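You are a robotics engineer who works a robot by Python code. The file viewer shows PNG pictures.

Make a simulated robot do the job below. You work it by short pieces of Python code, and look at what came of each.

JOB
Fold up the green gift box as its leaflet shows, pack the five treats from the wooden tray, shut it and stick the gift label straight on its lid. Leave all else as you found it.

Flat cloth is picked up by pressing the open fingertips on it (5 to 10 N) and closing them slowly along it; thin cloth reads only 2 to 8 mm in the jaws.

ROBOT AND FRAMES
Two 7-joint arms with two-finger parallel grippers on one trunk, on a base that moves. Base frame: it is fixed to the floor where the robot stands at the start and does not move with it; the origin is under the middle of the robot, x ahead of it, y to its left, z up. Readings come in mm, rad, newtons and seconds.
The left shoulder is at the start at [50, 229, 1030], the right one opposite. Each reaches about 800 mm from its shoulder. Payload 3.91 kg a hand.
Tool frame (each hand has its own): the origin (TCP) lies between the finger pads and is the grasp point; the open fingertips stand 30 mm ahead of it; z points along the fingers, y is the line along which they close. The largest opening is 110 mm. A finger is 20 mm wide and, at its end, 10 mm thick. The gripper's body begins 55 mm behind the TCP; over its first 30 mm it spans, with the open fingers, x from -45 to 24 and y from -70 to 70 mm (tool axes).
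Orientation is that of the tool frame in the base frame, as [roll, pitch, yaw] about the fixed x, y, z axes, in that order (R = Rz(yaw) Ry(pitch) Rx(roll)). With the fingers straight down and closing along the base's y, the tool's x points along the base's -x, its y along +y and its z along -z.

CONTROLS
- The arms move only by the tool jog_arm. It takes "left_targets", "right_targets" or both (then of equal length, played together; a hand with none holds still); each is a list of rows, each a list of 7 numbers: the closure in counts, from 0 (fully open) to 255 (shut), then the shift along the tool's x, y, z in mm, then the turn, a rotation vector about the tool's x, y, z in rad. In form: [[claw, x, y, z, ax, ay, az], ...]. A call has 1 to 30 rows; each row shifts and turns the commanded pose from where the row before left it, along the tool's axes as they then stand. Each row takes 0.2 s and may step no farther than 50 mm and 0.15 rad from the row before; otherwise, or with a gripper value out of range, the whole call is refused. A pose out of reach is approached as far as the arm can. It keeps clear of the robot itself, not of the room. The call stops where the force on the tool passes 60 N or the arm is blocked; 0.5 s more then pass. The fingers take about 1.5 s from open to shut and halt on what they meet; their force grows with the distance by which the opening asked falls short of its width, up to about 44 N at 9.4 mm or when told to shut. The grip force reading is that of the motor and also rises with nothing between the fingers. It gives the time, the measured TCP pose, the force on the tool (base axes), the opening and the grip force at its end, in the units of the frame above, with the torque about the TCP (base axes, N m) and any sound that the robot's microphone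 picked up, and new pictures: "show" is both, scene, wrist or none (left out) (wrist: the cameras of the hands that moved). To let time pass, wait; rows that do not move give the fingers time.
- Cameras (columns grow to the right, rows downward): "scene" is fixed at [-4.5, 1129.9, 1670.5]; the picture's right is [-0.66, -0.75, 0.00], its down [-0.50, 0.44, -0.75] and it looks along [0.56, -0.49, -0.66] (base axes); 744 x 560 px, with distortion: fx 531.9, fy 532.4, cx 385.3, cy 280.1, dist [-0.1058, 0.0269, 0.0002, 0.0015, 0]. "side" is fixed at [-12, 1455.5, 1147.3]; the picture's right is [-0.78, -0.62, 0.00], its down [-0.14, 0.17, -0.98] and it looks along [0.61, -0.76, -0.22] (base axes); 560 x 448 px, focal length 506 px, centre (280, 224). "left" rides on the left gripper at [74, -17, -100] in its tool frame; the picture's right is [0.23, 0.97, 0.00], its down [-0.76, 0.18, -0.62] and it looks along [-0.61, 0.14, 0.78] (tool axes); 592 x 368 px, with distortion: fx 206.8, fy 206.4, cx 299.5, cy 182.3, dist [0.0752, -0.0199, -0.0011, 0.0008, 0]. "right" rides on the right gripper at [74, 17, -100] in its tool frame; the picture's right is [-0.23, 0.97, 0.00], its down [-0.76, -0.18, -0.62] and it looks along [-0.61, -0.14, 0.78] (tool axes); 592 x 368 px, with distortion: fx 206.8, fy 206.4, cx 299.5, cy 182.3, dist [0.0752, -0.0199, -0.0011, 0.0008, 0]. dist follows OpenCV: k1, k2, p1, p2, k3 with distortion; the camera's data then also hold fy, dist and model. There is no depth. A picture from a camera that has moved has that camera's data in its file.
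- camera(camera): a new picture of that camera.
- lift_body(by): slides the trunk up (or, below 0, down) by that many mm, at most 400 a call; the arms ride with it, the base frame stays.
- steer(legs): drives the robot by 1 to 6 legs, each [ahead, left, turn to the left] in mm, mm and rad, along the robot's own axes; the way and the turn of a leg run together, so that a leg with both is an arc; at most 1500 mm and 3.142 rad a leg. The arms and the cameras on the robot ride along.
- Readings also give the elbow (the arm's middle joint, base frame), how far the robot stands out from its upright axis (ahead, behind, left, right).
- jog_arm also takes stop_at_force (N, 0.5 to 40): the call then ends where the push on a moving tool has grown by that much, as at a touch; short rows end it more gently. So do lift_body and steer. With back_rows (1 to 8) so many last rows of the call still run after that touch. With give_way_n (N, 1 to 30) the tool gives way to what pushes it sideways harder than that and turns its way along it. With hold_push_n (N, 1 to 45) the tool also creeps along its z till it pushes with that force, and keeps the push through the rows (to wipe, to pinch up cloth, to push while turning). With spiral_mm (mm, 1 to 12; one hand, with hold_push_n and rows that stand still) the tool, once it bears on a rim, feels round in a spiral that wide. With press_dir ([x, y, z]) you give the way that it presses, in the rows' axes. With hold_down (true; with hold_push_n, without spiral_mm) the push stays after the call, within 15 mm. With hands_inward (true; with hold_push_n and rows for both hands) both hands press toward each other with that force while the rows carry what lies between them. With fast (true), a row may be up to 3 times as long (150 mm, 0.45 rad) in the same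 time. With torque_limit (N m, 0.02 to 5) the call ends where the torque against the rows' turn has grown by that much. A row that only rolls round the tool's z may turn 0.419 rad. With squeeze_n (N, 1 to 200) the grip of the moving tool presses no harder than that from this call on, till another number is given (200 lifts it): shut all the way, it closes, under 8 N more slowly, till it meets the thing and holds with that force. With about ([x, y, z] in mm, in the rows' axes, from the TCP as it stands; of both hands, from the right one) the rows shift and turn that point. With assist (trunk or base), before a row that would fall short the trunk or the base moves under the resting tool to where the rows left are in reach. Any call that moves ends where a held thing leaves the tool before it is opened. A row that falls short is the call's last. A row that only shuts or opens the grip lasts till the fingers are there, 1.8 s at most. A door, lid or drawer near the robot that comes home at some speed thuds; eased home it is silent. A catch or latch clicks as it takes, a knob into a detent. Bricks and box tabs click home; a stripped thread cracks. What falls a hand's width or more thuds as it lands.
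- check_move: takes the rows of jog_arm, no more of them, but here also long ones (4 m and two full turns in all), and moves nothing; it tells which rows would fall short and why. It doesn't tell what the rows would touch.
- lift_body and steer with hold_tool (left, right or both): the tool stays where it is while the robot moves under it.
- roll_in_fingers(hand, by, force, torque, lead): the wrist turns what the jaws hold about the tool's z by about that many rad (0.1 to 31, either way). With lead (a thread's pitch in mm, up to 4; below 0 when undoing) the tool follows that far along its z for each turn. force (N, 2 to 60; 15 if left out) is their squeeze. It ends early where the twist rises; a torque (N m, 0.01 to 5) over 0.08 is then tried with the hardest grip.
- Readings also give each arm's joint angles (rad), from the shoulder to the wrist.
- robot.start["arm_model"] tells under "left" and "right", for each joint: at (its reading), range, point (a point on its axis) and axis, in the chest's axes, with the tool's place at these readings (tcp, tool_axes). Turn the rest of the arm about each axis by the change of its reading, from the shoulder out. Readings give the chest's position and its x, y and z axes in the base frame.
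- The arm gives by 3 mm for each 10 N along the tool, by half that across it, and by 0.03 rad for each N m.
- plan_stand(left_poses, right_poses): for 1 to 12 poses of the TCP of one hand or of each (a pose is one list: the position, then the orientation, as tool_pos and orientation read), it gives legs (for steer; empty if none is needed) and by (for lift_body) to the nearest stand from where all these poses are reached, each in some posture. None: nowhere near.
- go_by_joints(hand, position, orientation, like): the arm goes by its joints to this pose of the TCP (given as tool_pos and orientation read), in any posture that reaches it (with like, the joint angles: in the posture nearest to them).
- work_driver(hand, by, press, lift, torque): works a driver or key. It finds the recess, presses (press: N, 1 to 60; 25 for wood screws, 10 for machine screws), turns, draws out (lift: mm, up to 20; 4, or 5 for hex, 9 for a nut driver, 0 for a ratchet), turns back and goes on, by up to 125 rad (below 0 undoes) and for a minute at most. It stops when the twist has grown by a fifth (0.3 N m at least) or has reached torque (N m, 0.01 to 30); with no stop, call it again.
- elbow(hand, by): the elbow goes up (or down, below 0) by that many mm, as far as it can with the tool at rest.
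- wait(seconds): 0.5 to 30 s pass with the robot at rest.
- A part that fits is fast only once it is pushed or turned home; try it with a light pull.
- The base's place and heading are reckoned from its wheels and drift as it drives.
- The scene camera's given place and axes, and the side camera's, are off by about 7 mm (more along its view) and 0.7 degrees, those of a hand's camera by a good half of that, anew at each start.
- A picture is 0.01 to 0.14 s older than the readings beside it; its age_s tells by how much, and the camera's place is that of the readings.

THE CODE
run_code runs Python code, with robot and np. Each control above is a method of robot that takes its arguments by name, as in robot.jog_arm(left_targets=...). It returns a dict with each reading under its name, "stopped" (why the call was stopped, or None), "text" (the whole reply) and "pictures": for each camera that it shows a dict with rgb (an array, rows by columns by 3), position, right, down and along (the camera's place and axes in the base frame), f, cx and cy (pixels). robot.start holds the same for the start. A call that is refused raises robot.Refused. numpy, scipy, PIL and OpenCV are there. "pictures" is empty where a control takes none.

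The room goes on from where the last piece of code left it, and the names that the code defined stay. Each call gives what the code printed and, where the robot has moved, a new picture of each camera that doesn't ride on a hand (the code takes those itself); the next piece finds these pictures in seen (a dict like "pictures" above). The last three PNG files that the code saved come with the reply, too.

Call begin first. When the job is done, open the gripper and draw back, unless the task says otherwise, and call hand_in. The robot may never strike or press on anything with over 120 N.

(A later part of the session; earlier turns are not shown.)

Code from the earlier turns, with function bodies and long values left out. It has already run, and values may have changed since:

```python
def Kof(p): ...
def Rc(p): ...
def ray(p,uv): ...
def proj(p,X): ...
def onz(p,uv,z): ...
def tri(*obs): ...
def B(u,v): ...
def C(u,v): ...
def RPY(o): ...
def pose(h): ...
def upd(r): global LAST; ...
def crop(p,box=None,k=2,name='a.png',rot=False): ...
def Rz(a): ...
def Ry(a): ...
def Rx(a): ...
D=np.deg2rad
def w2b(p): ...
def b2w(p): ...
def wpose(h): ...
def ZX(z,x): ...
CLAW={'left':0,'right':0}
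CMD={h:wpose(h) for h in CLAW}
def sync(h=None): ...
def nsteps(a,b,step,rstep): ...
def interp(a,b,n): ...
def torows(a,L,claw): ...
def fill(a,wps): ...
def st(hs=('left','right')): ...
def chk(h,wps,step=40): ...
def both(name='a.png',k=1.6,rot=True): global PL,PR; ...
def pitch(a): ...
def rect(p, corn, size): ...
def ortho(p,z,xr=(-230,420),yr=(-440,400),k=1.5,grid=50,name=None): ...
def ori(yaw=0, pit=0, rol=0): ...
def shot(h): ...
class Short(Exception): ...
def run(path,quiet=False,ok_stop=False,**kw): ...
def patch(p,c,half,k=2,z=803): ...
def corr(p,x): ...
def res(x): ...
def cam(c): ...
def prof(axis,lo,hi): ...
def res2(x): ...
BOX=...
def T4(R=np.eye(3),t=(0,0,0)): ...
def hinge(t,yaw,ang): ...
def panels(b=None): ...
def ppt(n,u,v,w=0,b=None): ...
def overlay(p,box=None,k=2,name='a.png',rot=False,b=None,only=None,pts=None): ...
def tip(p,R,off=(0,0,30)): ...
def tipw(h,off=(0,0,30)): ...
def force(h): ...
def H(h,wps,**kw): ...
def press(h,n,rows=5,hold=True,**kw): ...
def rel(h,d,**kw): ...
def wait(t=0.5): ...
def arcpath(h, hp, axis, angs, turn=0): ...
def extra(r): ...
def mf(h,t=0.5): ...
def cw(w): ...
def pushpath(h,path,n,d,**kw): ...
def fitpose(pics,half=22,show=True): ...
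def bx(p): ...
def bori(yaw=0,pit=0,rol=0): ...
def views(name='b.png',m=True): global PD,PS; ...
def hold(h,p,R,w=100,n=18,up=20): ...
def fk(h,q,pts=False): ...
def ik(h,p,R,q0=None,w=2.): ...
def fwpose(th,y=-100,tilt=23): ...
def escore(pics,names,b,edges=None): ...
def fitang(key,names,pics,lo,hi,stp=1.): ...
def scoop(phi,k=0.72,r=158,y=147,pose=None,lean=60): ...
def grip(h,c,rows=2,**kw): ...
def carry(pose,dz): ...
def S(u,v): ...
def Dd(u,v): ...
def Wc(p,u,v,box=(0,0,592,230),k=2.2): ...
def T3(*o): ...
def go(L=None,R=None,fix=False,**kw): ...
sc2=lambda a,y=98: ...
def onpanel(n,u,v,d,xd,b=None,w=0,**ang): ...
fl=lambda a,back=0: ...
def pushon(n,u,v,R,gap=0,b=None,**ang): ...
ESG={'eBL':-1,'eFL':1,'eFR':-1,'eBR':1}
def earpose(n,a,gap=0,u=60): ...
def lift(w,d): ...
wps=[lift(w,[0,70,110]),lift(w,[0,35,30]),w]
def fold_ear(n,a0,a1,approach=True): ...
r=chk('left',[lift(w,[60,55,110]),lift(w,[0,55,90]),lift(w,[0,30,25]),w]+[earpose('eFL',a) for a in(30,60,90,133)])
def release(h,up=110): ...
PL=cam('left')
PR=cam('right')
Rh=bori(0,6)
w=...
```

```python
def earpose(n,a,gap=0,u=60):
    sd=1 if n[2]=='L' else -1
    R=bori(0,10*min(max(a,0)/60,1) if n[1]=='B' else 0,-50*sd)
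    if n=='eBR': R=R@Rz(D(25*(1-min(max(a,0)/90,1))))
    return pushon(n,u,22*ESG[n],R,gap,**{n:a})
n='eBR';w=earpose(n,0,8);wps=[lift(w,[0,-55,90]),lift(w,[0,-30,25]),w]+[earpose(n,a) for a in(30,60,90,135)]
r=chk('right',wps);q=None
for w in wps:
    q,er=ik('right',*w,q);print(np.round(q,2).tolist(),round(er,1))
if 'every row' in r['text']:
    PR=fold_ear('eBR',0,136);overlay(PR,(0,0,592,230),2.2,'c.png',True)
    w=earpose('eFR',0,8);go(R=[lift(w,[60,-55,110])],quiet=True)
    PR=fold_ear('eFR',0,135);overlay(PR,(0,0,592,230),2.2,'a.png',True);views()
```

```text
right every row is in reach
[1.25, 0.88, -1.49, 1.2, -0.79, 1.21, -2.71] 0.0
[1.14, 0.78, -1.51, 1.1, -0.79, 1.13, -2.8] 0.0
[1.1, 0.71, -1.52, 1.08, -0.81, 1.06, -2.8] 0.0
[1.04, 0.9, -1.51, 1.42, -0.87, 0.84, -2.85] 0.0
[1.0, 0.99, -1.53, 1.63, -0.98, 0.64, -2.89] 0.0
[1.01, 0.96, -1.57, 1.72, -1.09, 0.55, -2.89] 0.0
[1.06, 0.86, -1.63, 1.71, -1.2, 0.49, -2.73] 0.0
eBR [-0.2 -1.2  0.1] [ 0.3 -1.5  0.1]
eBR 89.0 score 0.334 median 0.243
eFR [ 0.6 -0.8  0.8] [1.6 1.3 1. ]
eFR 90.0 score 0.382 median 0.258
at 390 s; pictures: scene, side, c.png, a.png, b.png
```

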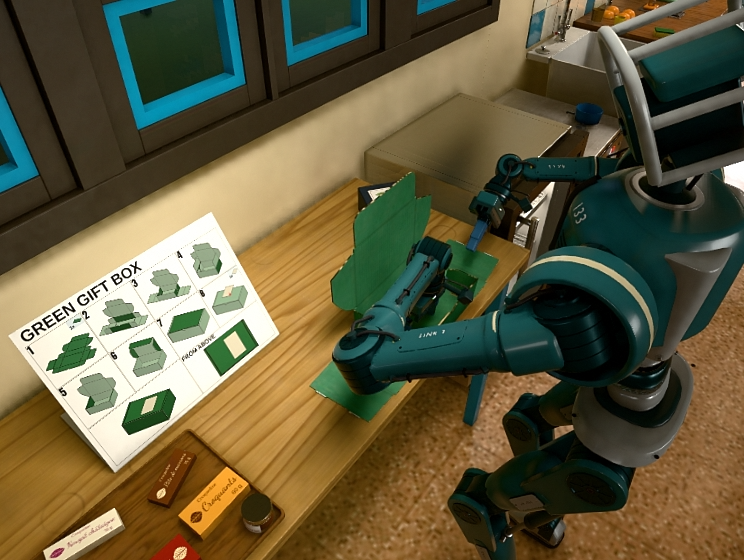

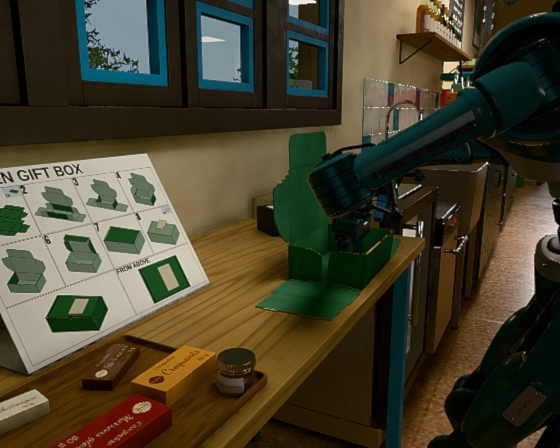

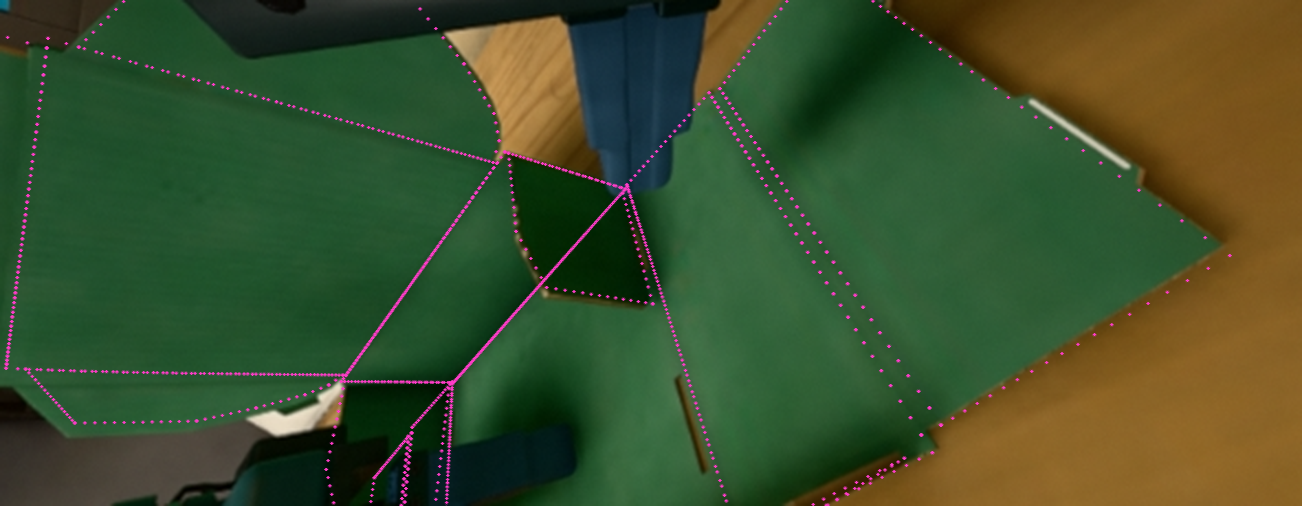

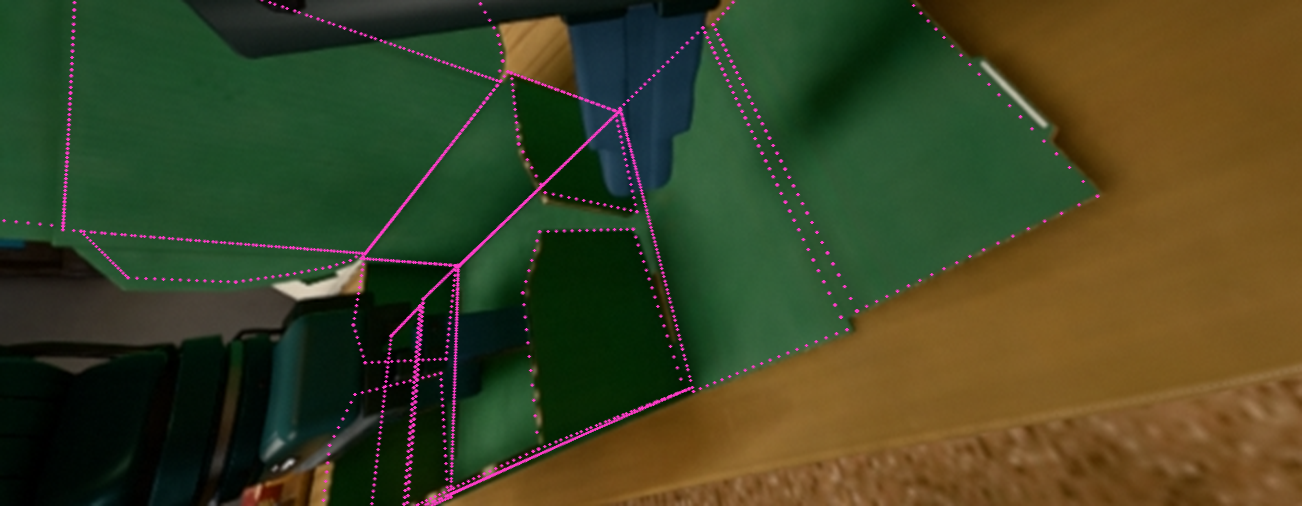

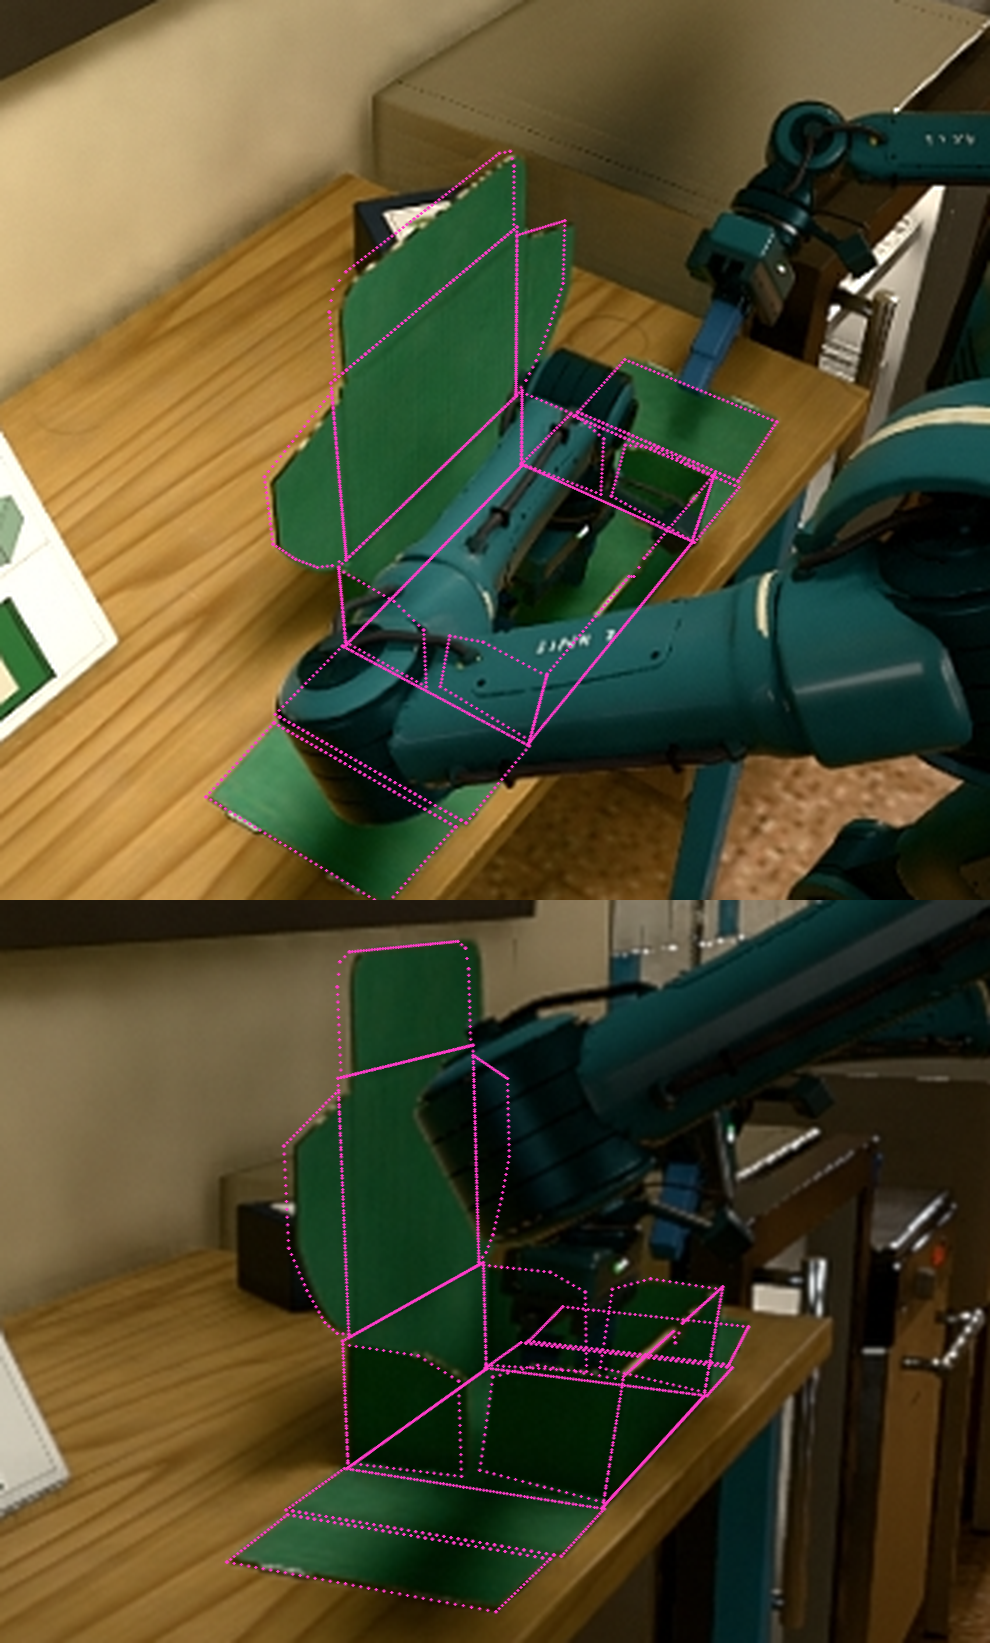

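```python
BOX['Bk']=88.5
release('left',100)
Rh=bori(-90);go(L=[tip(bx([-5,68,100]),Rh)],cl=cw(96),quiet=True,fix=True)
PL=cam('left');fitpose([PL,PR])
go(L=[tip(bx([-5,68,6]),Rh)],step=12,quiet=True);press('left',25)
def sp(sd,s_,z,x=0): return bx([x,sd*s_,z])
offR=(0,-55,30)
Rr=bori(0,0,15)
go(R=[tip(sp(-1,300,80),Rr,offR)],cr=0,quiet=True);go(R=[tip(sp(-1,298,10),Rr,offR)],step=15,quiet=True,fix=True)
rel('right',[0,0,-12],step=1,stop_at_force=2,quiet=True);print(tipw('right',offR))
rel('right',Rz(D(BOX['pose'][2]))@[0,20,0.7],step=1,stop_at_force=3);print(tipw('right',offR),sp(-1,284,0))
PR=cam('right');overlay(PR,(0,0,592,230),2.2,'a.png',True);views()
```

```text
slots found 1
l p=[-100.4   74.9  832.7] err=[0. 0. 0.] 0.0deg z=[-0.0, -0.0, -1.0] F=[-4.5  4.4 25.2] w=96.3 g=0.1 elb=[-199.7  354.5 1069.3]
  >> stopped in row 12 (right hand): touch
[ -79.8 -292.4  803.2]
r p=[ -82.5 -227.3  847.4] err=[-0.4 -0.1  0.3] 0.2deg z=[-0.01, 0.26, -0.97] F=[ 0.1 -2.4  0.8] w=110.0 g=0.0 elb=[-311.  -467.1 1044.9]
[ -80.8 -272.7  804.3] [ -82.3 -276.9  802. ]
at 409 s; pictures: scene, side, a.png, b.png
```

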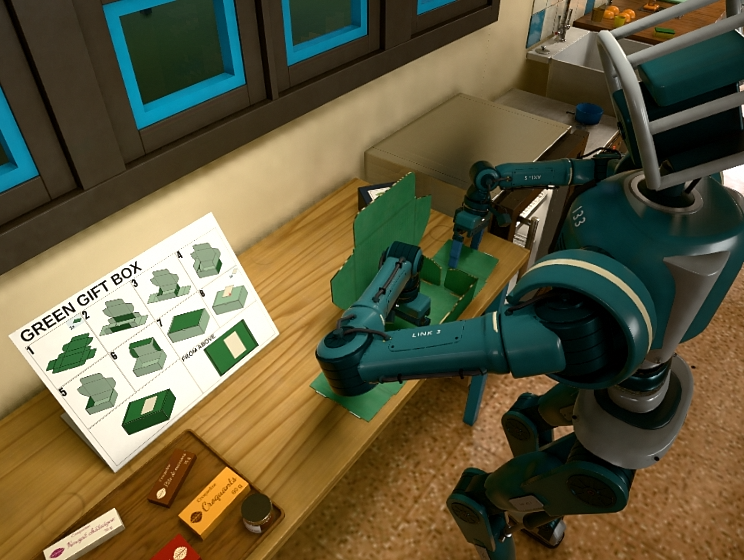

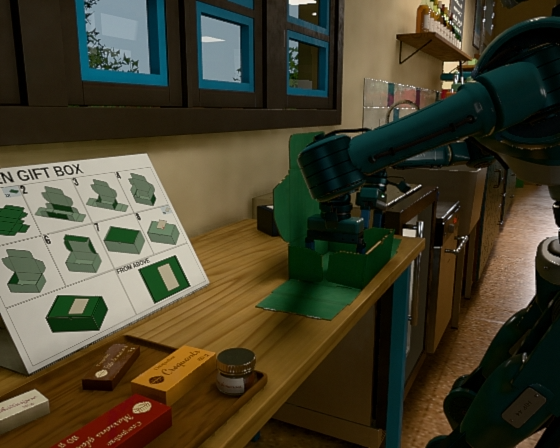

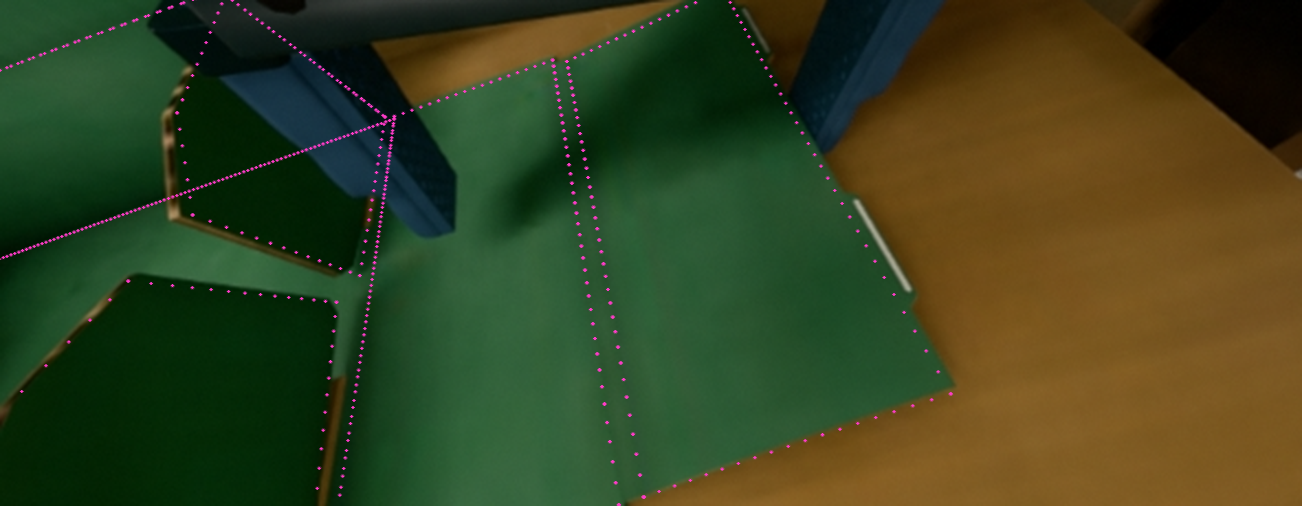

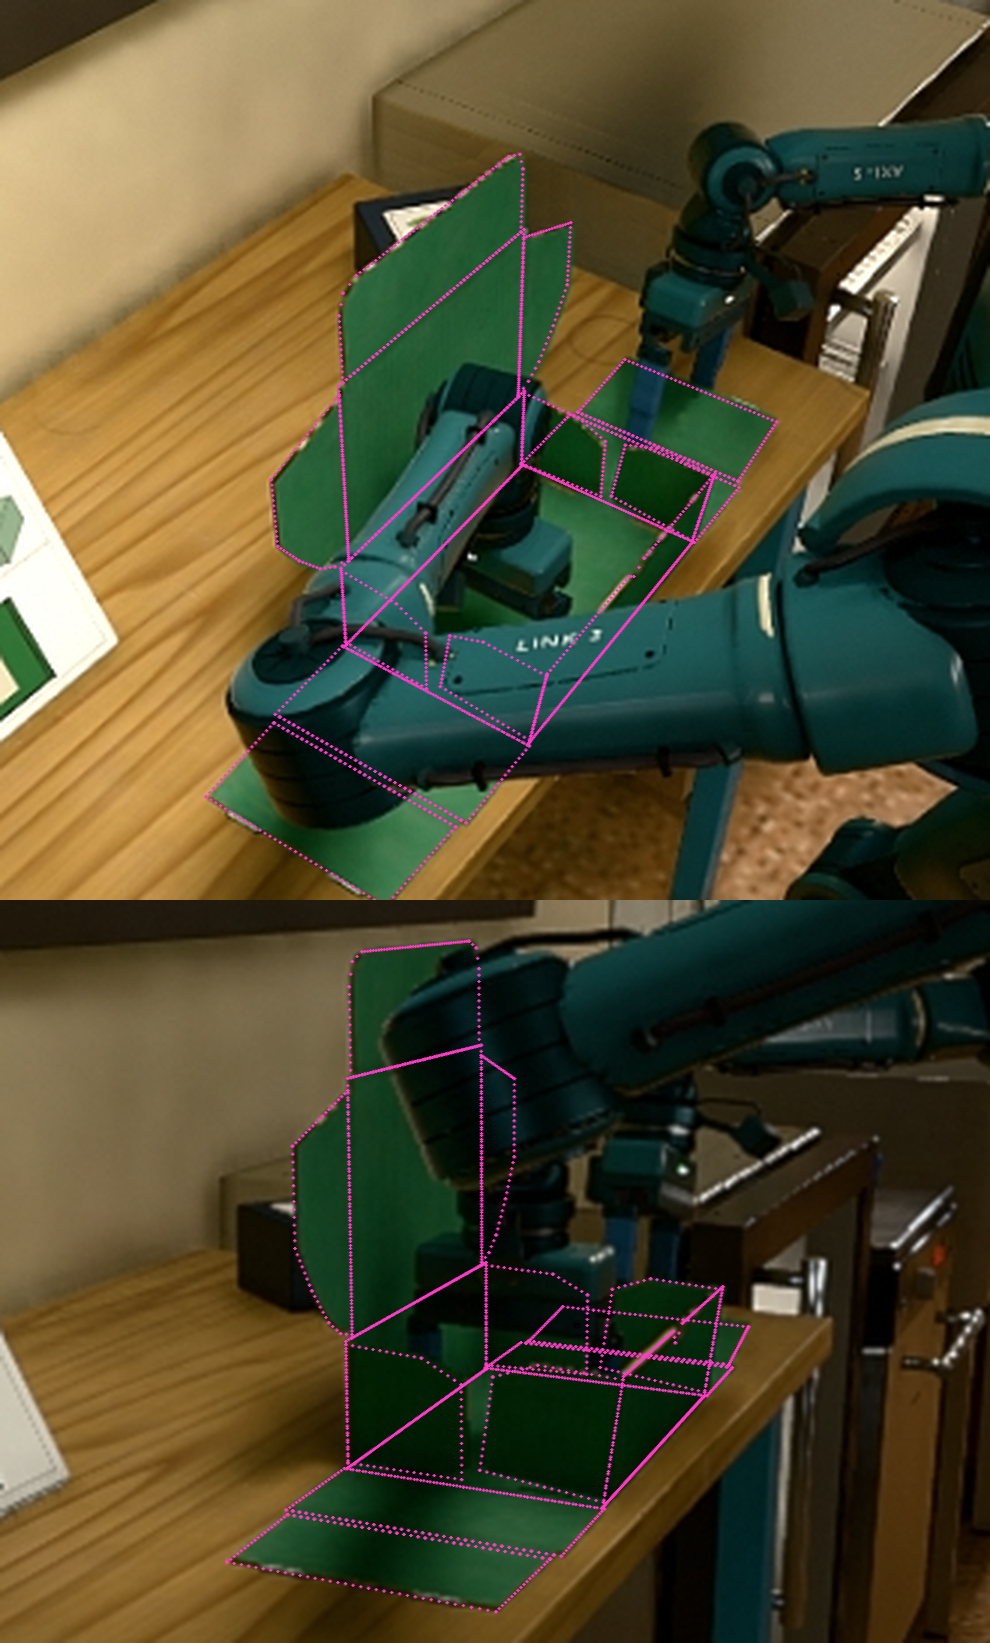

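```python
def scoop_in(h,sd,offc,lean0,leans,dz,n=2.5):
    Q=Rz(D(BOX['pose'][2]))
    for l1 in leans:
        c=tipw(h,offc)
        pushpath(h,[tip(c+Q@np.array([0,-sd*1.0,dz])*f,bori(0,0,-sd*(lean0+(l1-lean0)*f)),offc) for f in np.linspace(.125,1,8)],n,Q@[0,-sd,0],quiet=True);lean0=l1
        print(l1,tipw(h,offc),force(h))
        if np.linalg.norm(force(h))<1.2: break
scoop_in('right',-1,(0,-55,20),15,(28,41,54),6)
PR=cam('right');overlay(PR,(0,0,592,230),2.2,'a.png',True);
```

```text
28 [ -80.6 -274.2  819.3] [ 0.6 -1.5  1. ]
41 [ -81.3 -267.3  826.6] [-1.2  0.6 -0.6]
54 [ -82.2 -259.1  831.9] [ 0.2 -1.9 -0.2]
at 415 s; pictures: scene, side, a.png
```

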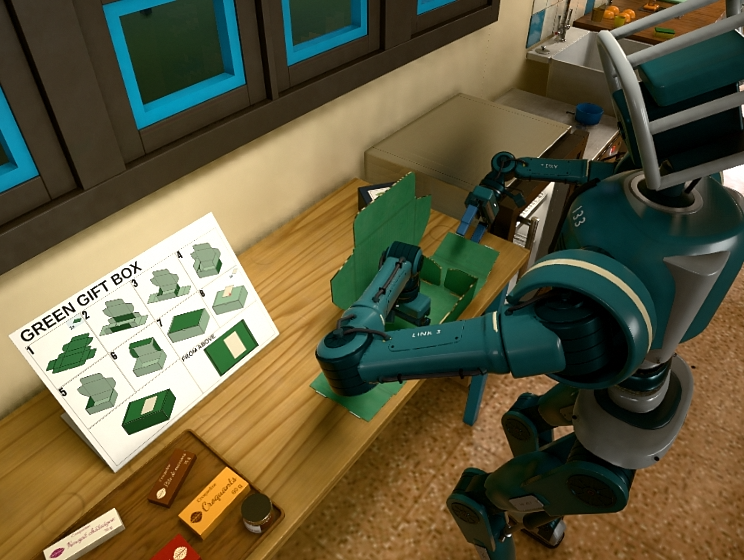

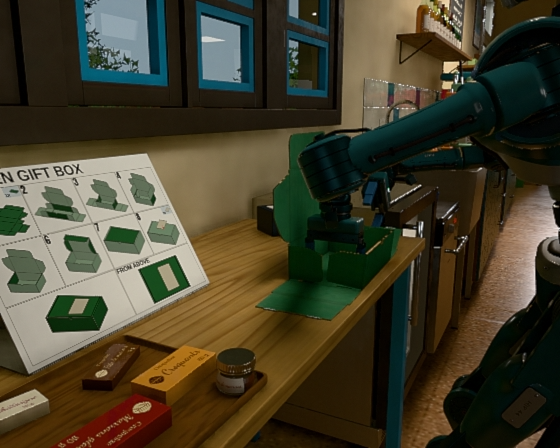

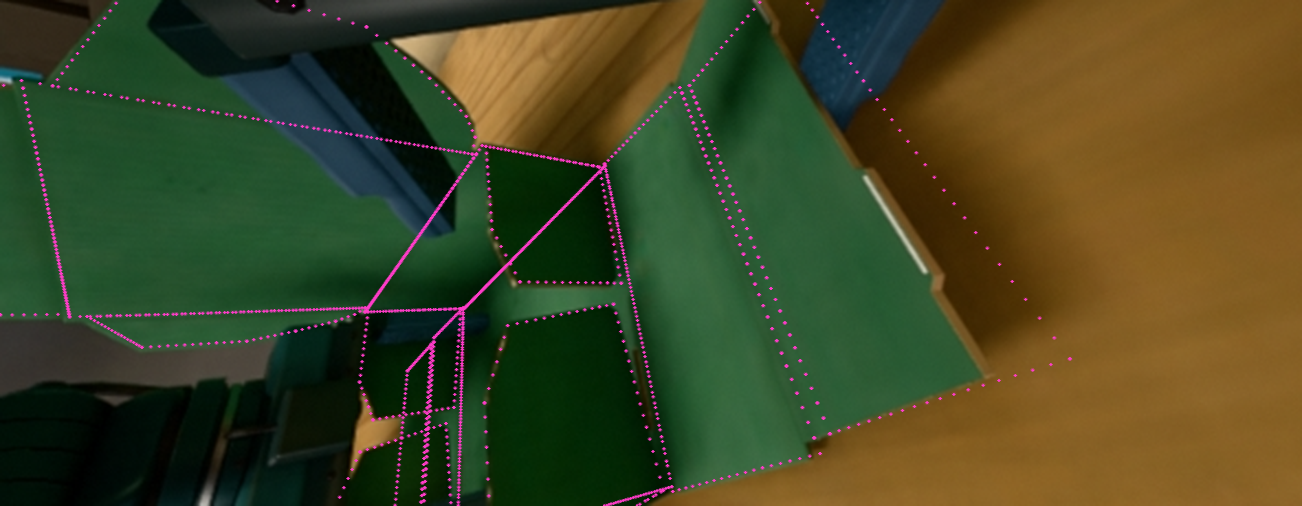

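```python
def sidearc(sd,ch,r,lean,off): return tip(sp(sd,122.5+r*np.cos(D(ch)),r*np.sin(D(ch))),bori(0,0,-sd*lean),off)
c=Rz(-D(BOX['pose'][2]))@(tipw('right',offR)-bx([0,0,0]));print(c);ch0=np.rad2deg(np.arctan2(c[2],-c[1]-122.5));r0=np.hypot(c[2],-c[1]-122.5);print(ch0,r0)
run({'right':[sidearc(-1,a,r0+(128-r0)*min(1,(a-ch0)/25),54,offR) for a in np.linspace(ch0,45,14)]});print(mf('right'))
run({'right':[sidearc(-1,a,128,54,offR) for a in np.linspace(45,80,14)]});print(mf('right'))
PR=cam('right');BOX.update(sR=62,tR=18,iR=24);overlay(PR,(0,0,592,230),2.2,'a.png',True);views()
```

```text
[   0.8 -258.1   24.1]
10.058787697756266 137.76505406819334
r p=[ -85.  -198.5  955.7] err=[ 0.2 -0.7  1.1] 0.2deg z=[-0.03, 0.81, -0.59] F=[-0.1 -1.7  0.7] w=110.0 g=0.0 elb=[-344.3 -486.1 1043.7]
[ 0.1 -1.7  0.7]
r p=[ -87.9 -129.6  991. ] err=[-0.2  0.1  0.8] 0.1deg z=[-0.03, 0.81, -0.59] F=[ 0.2 -0.4 -0.2] w=110.0 g=0.1 elb=[-312.1 -465.9 1038.9]
[-0.2 -1.  -0.1]
at 422 s; pictures: scene, side, a.png, b.png
```

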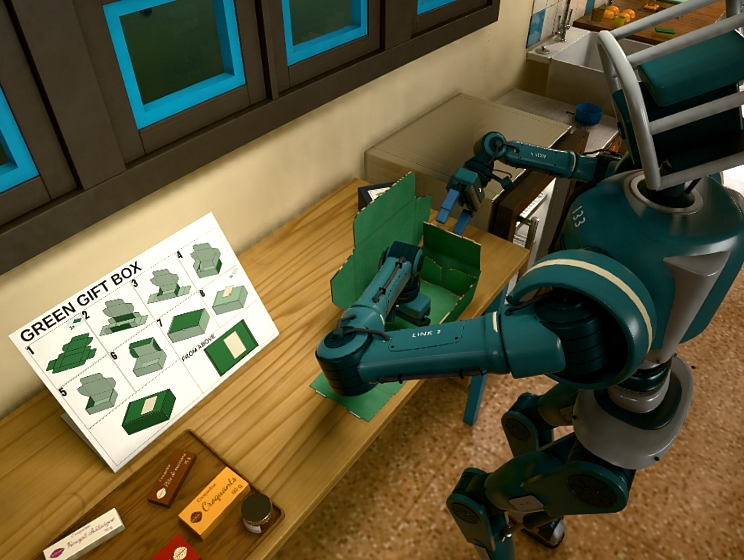

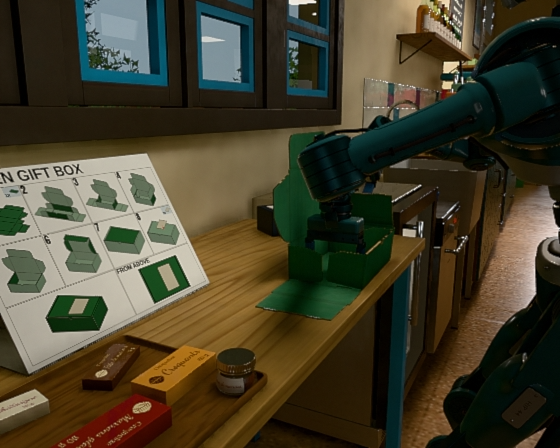

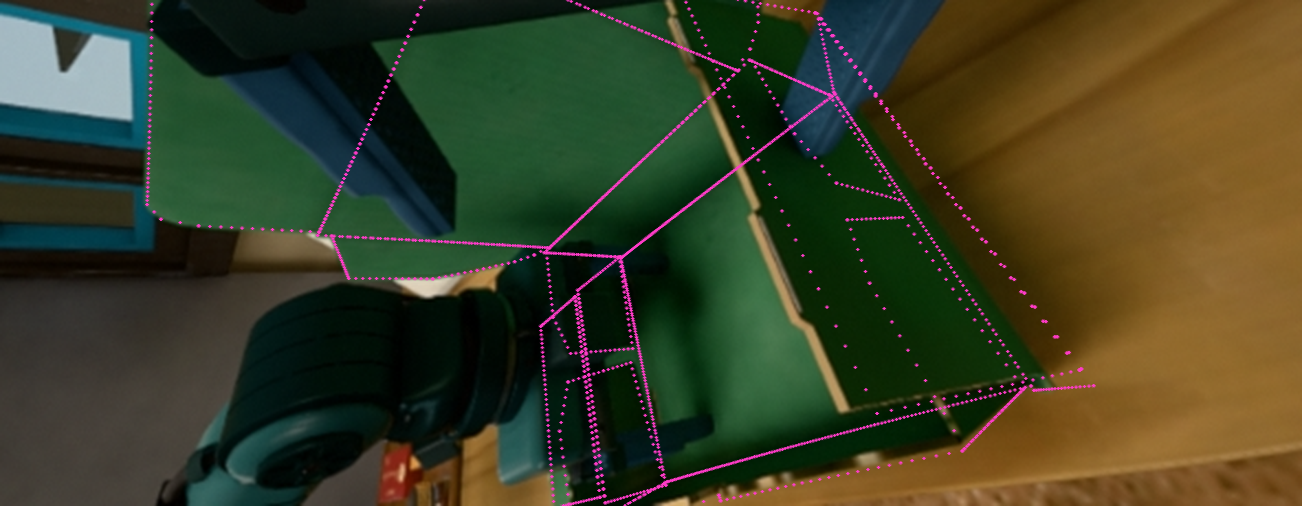

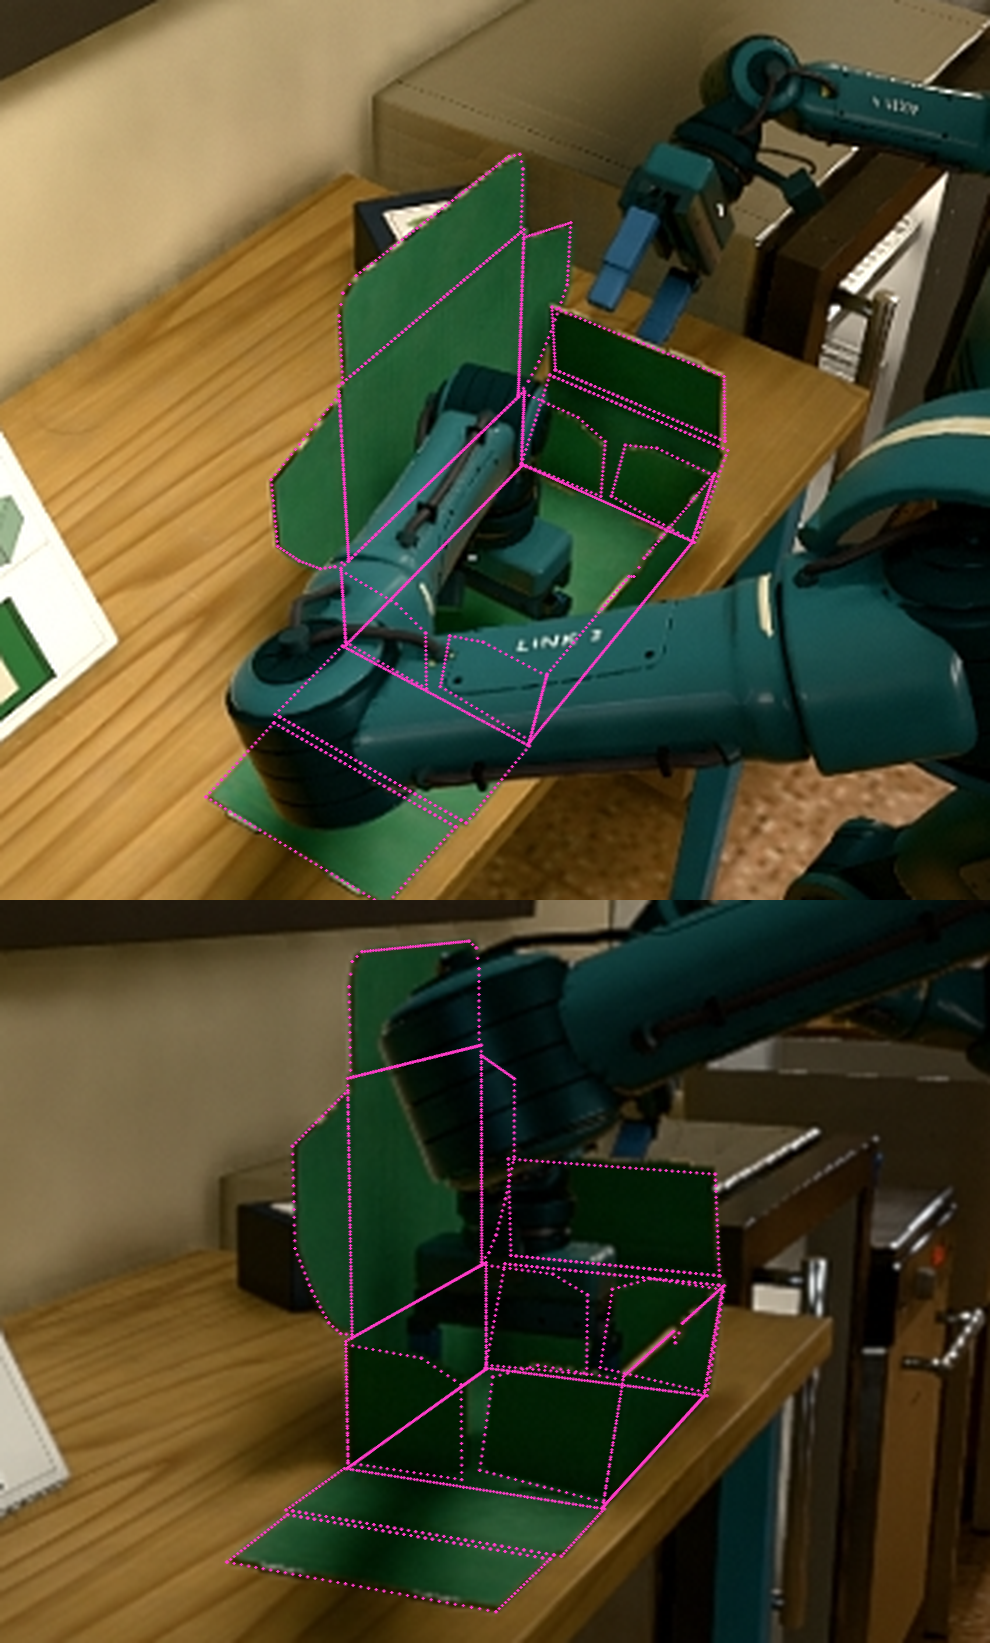

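```python
def runw(h,path,**kw):
    # path: list of (pose, width)
    for i in range(0,len(path),30):
        seg=path[i:i+30];rows=torows(CMD[h],[p for p,w in seg],0)
        for r_,(p,w) in zip(rows,seg): r_[0]=cw(w)
        r=upd(robot.jog_arm(**{h+'_targets':rows},**kw));extra(r);CMD[h]=seg[-1][0];CLAW[h]=cw(seg[-1][1])
        if r['stopped'] or 'short by' in r['text']:
            sync(h);st([h]);raise Short(r['stopped'])
    st([h]);return r
def lead(sd,s_,z,lean,w=0,x=0): return tip(sp(sd,s_,z,x),bori(0,0,-sd*lean),(0,-sd*(w/2+10),30))
run({'right':[sidearc(-1,a,128,54,offR) for a in np.linspace(80,24,14)]},quiet=True)
rel('right',[0,-55,5],step=20,quiet=True);grip('right',255,2)
PR=cam('right');views(m=False);BOX.update(tR=3,iR=6);fitang('sR',['iR'],[PS,PD,PR],15,50);overlay(PR,(0,0,592,230),2.2,'a.png',True);
def roll_path(sd):
    A=[lead(sd,122.5+130*np.cos(D(a)),130*np.sin(D(a)),50) for a in np.linspace(22,105,22)]
    c=np.array([118,81.]);Bp=[lead(sd,c[0]+r_*np.cos(D(a)),c[1]+r_*np.sin(D(a))+2,l) for a,r_,l in zip(np.linspace(125,178,14),np.linspace(52,50,14),np.linspace(48,0,14))]
    return A,Bp
A,Bp=roll_path(-1);chk('right',[lead(-1,290,55,50)]+A[::4]+Bp[::3]+[lead(-1,69,84,0,60),lead(-1,100,15,0,16)]);
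```

```text
r p=[ -83.  -278.1  923.5] err=[1.2 1.2 2.3] 0.3deg z=[-0.03, 0.81, -0.59] F=[-0.6 -0.3 -0.4] w=0.1 g=31.4 elb=[-371.8 -497.5 1047.9]
sR 42.0 score 0.419 median 0.188
right right hand would fall short: row 1 (row 1: joint 7 at its end (1 is at the shoulder); short by 22.0 mm and 0.017 rad; another posture of the arm reaches the last pose; with assist the robot looks for a place from which the rows are in reach)
at 429 s; pictures: scene, side, b.png, a.png
```

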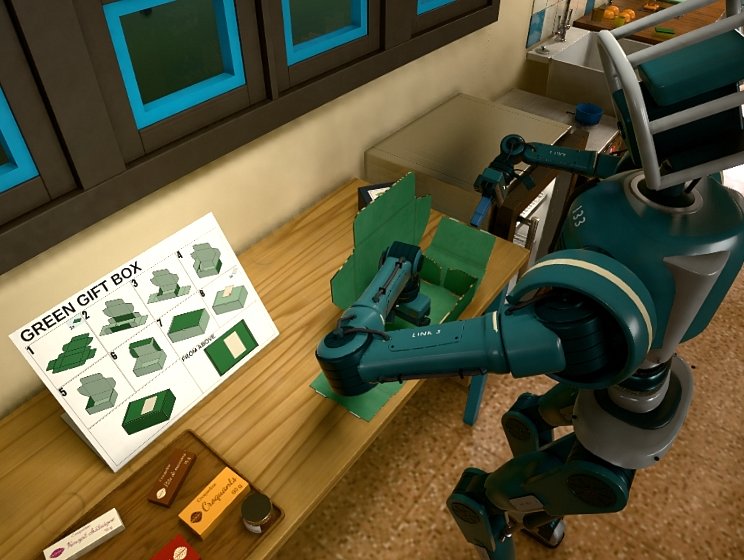

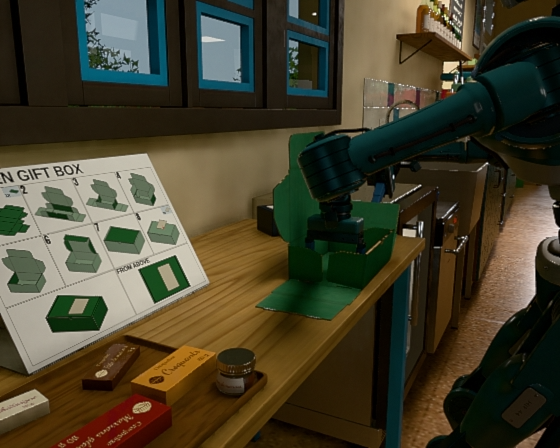

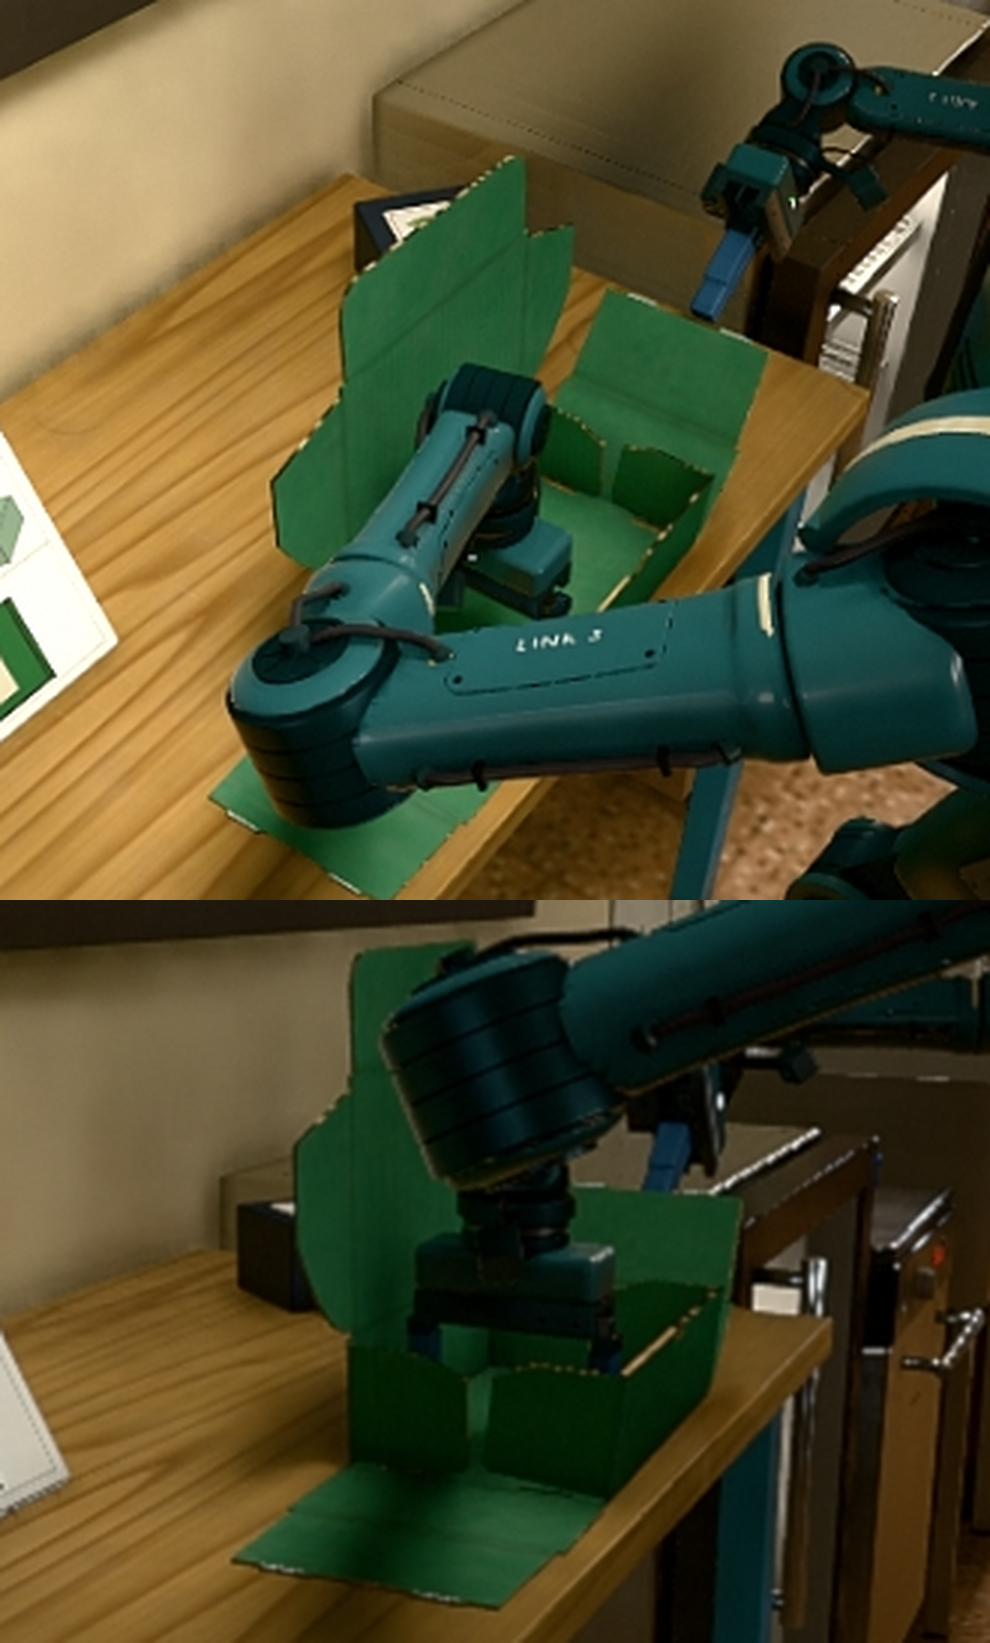

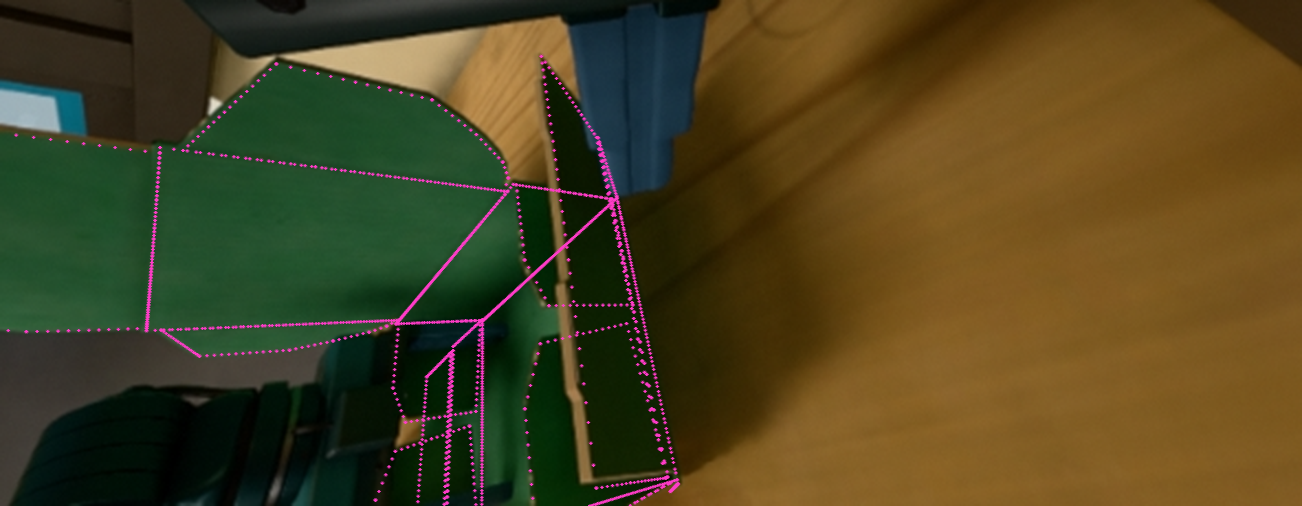

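```python
def roll_path(sd,a0=38):
    A=[lead(sd,122.5+130*np.cos(D(a)),130*np.sin(D(a)),50) for a in np.linspace(a0,105,20)]
    c=np.array([118,81.]);Bp=[lead(sd,c[0]+r_*np.cos(D(a)),c[1]+r_*np.sin(D(a))+2,l) for a,r_,l in zip(np.linspace(127,178,14),np.linspace(52,50,14),np.linspace(48,0,14))]
    return A,Bp
A,Bp=roll_path(-1)
go(R=[A[0]],step=15,quiet=True);run({'right':A});print(mf('right'))
BOX.update(sR=88,tR=16,iR=20);PR=cam('right');overlay(PR,(0,0,592,230),2.2,'c.png',True)
if np.linalg.norm(force('right'))<6:
    run({'right':Bp});print(mf('right'))
    BOX.update(sR=90,tR=45,iR=45);PR=cam('right');overlay(PR,(0,0,592,230),2.2,'a.png',True);views()
```

```text
r p=[ -89.6 -111.7  939.4] err=[-1.3 -0.5  0.2] 0.2deg z=[-0.03, 0.77, -0.64] F=[-0.2 -3.  -0.3] w=0.1 g=31.5 elb=[-312.3 -442.8 1009.7]
[ 0.  -1.9  0.1]
r p=[-90.9 -69.9 917.3] err=[-1.1  1.1  0.6] 0.4deg z=[-0.0, 0.01, -1.0] F=[-0.7  0.5  2. ] w=0.1 g=31.7 elb=[-200.8 -345.8 1054.8]
[0.1 0.9 2.1]
at 438 s; pictures: scene, side, c.png, a.png, b.png
```

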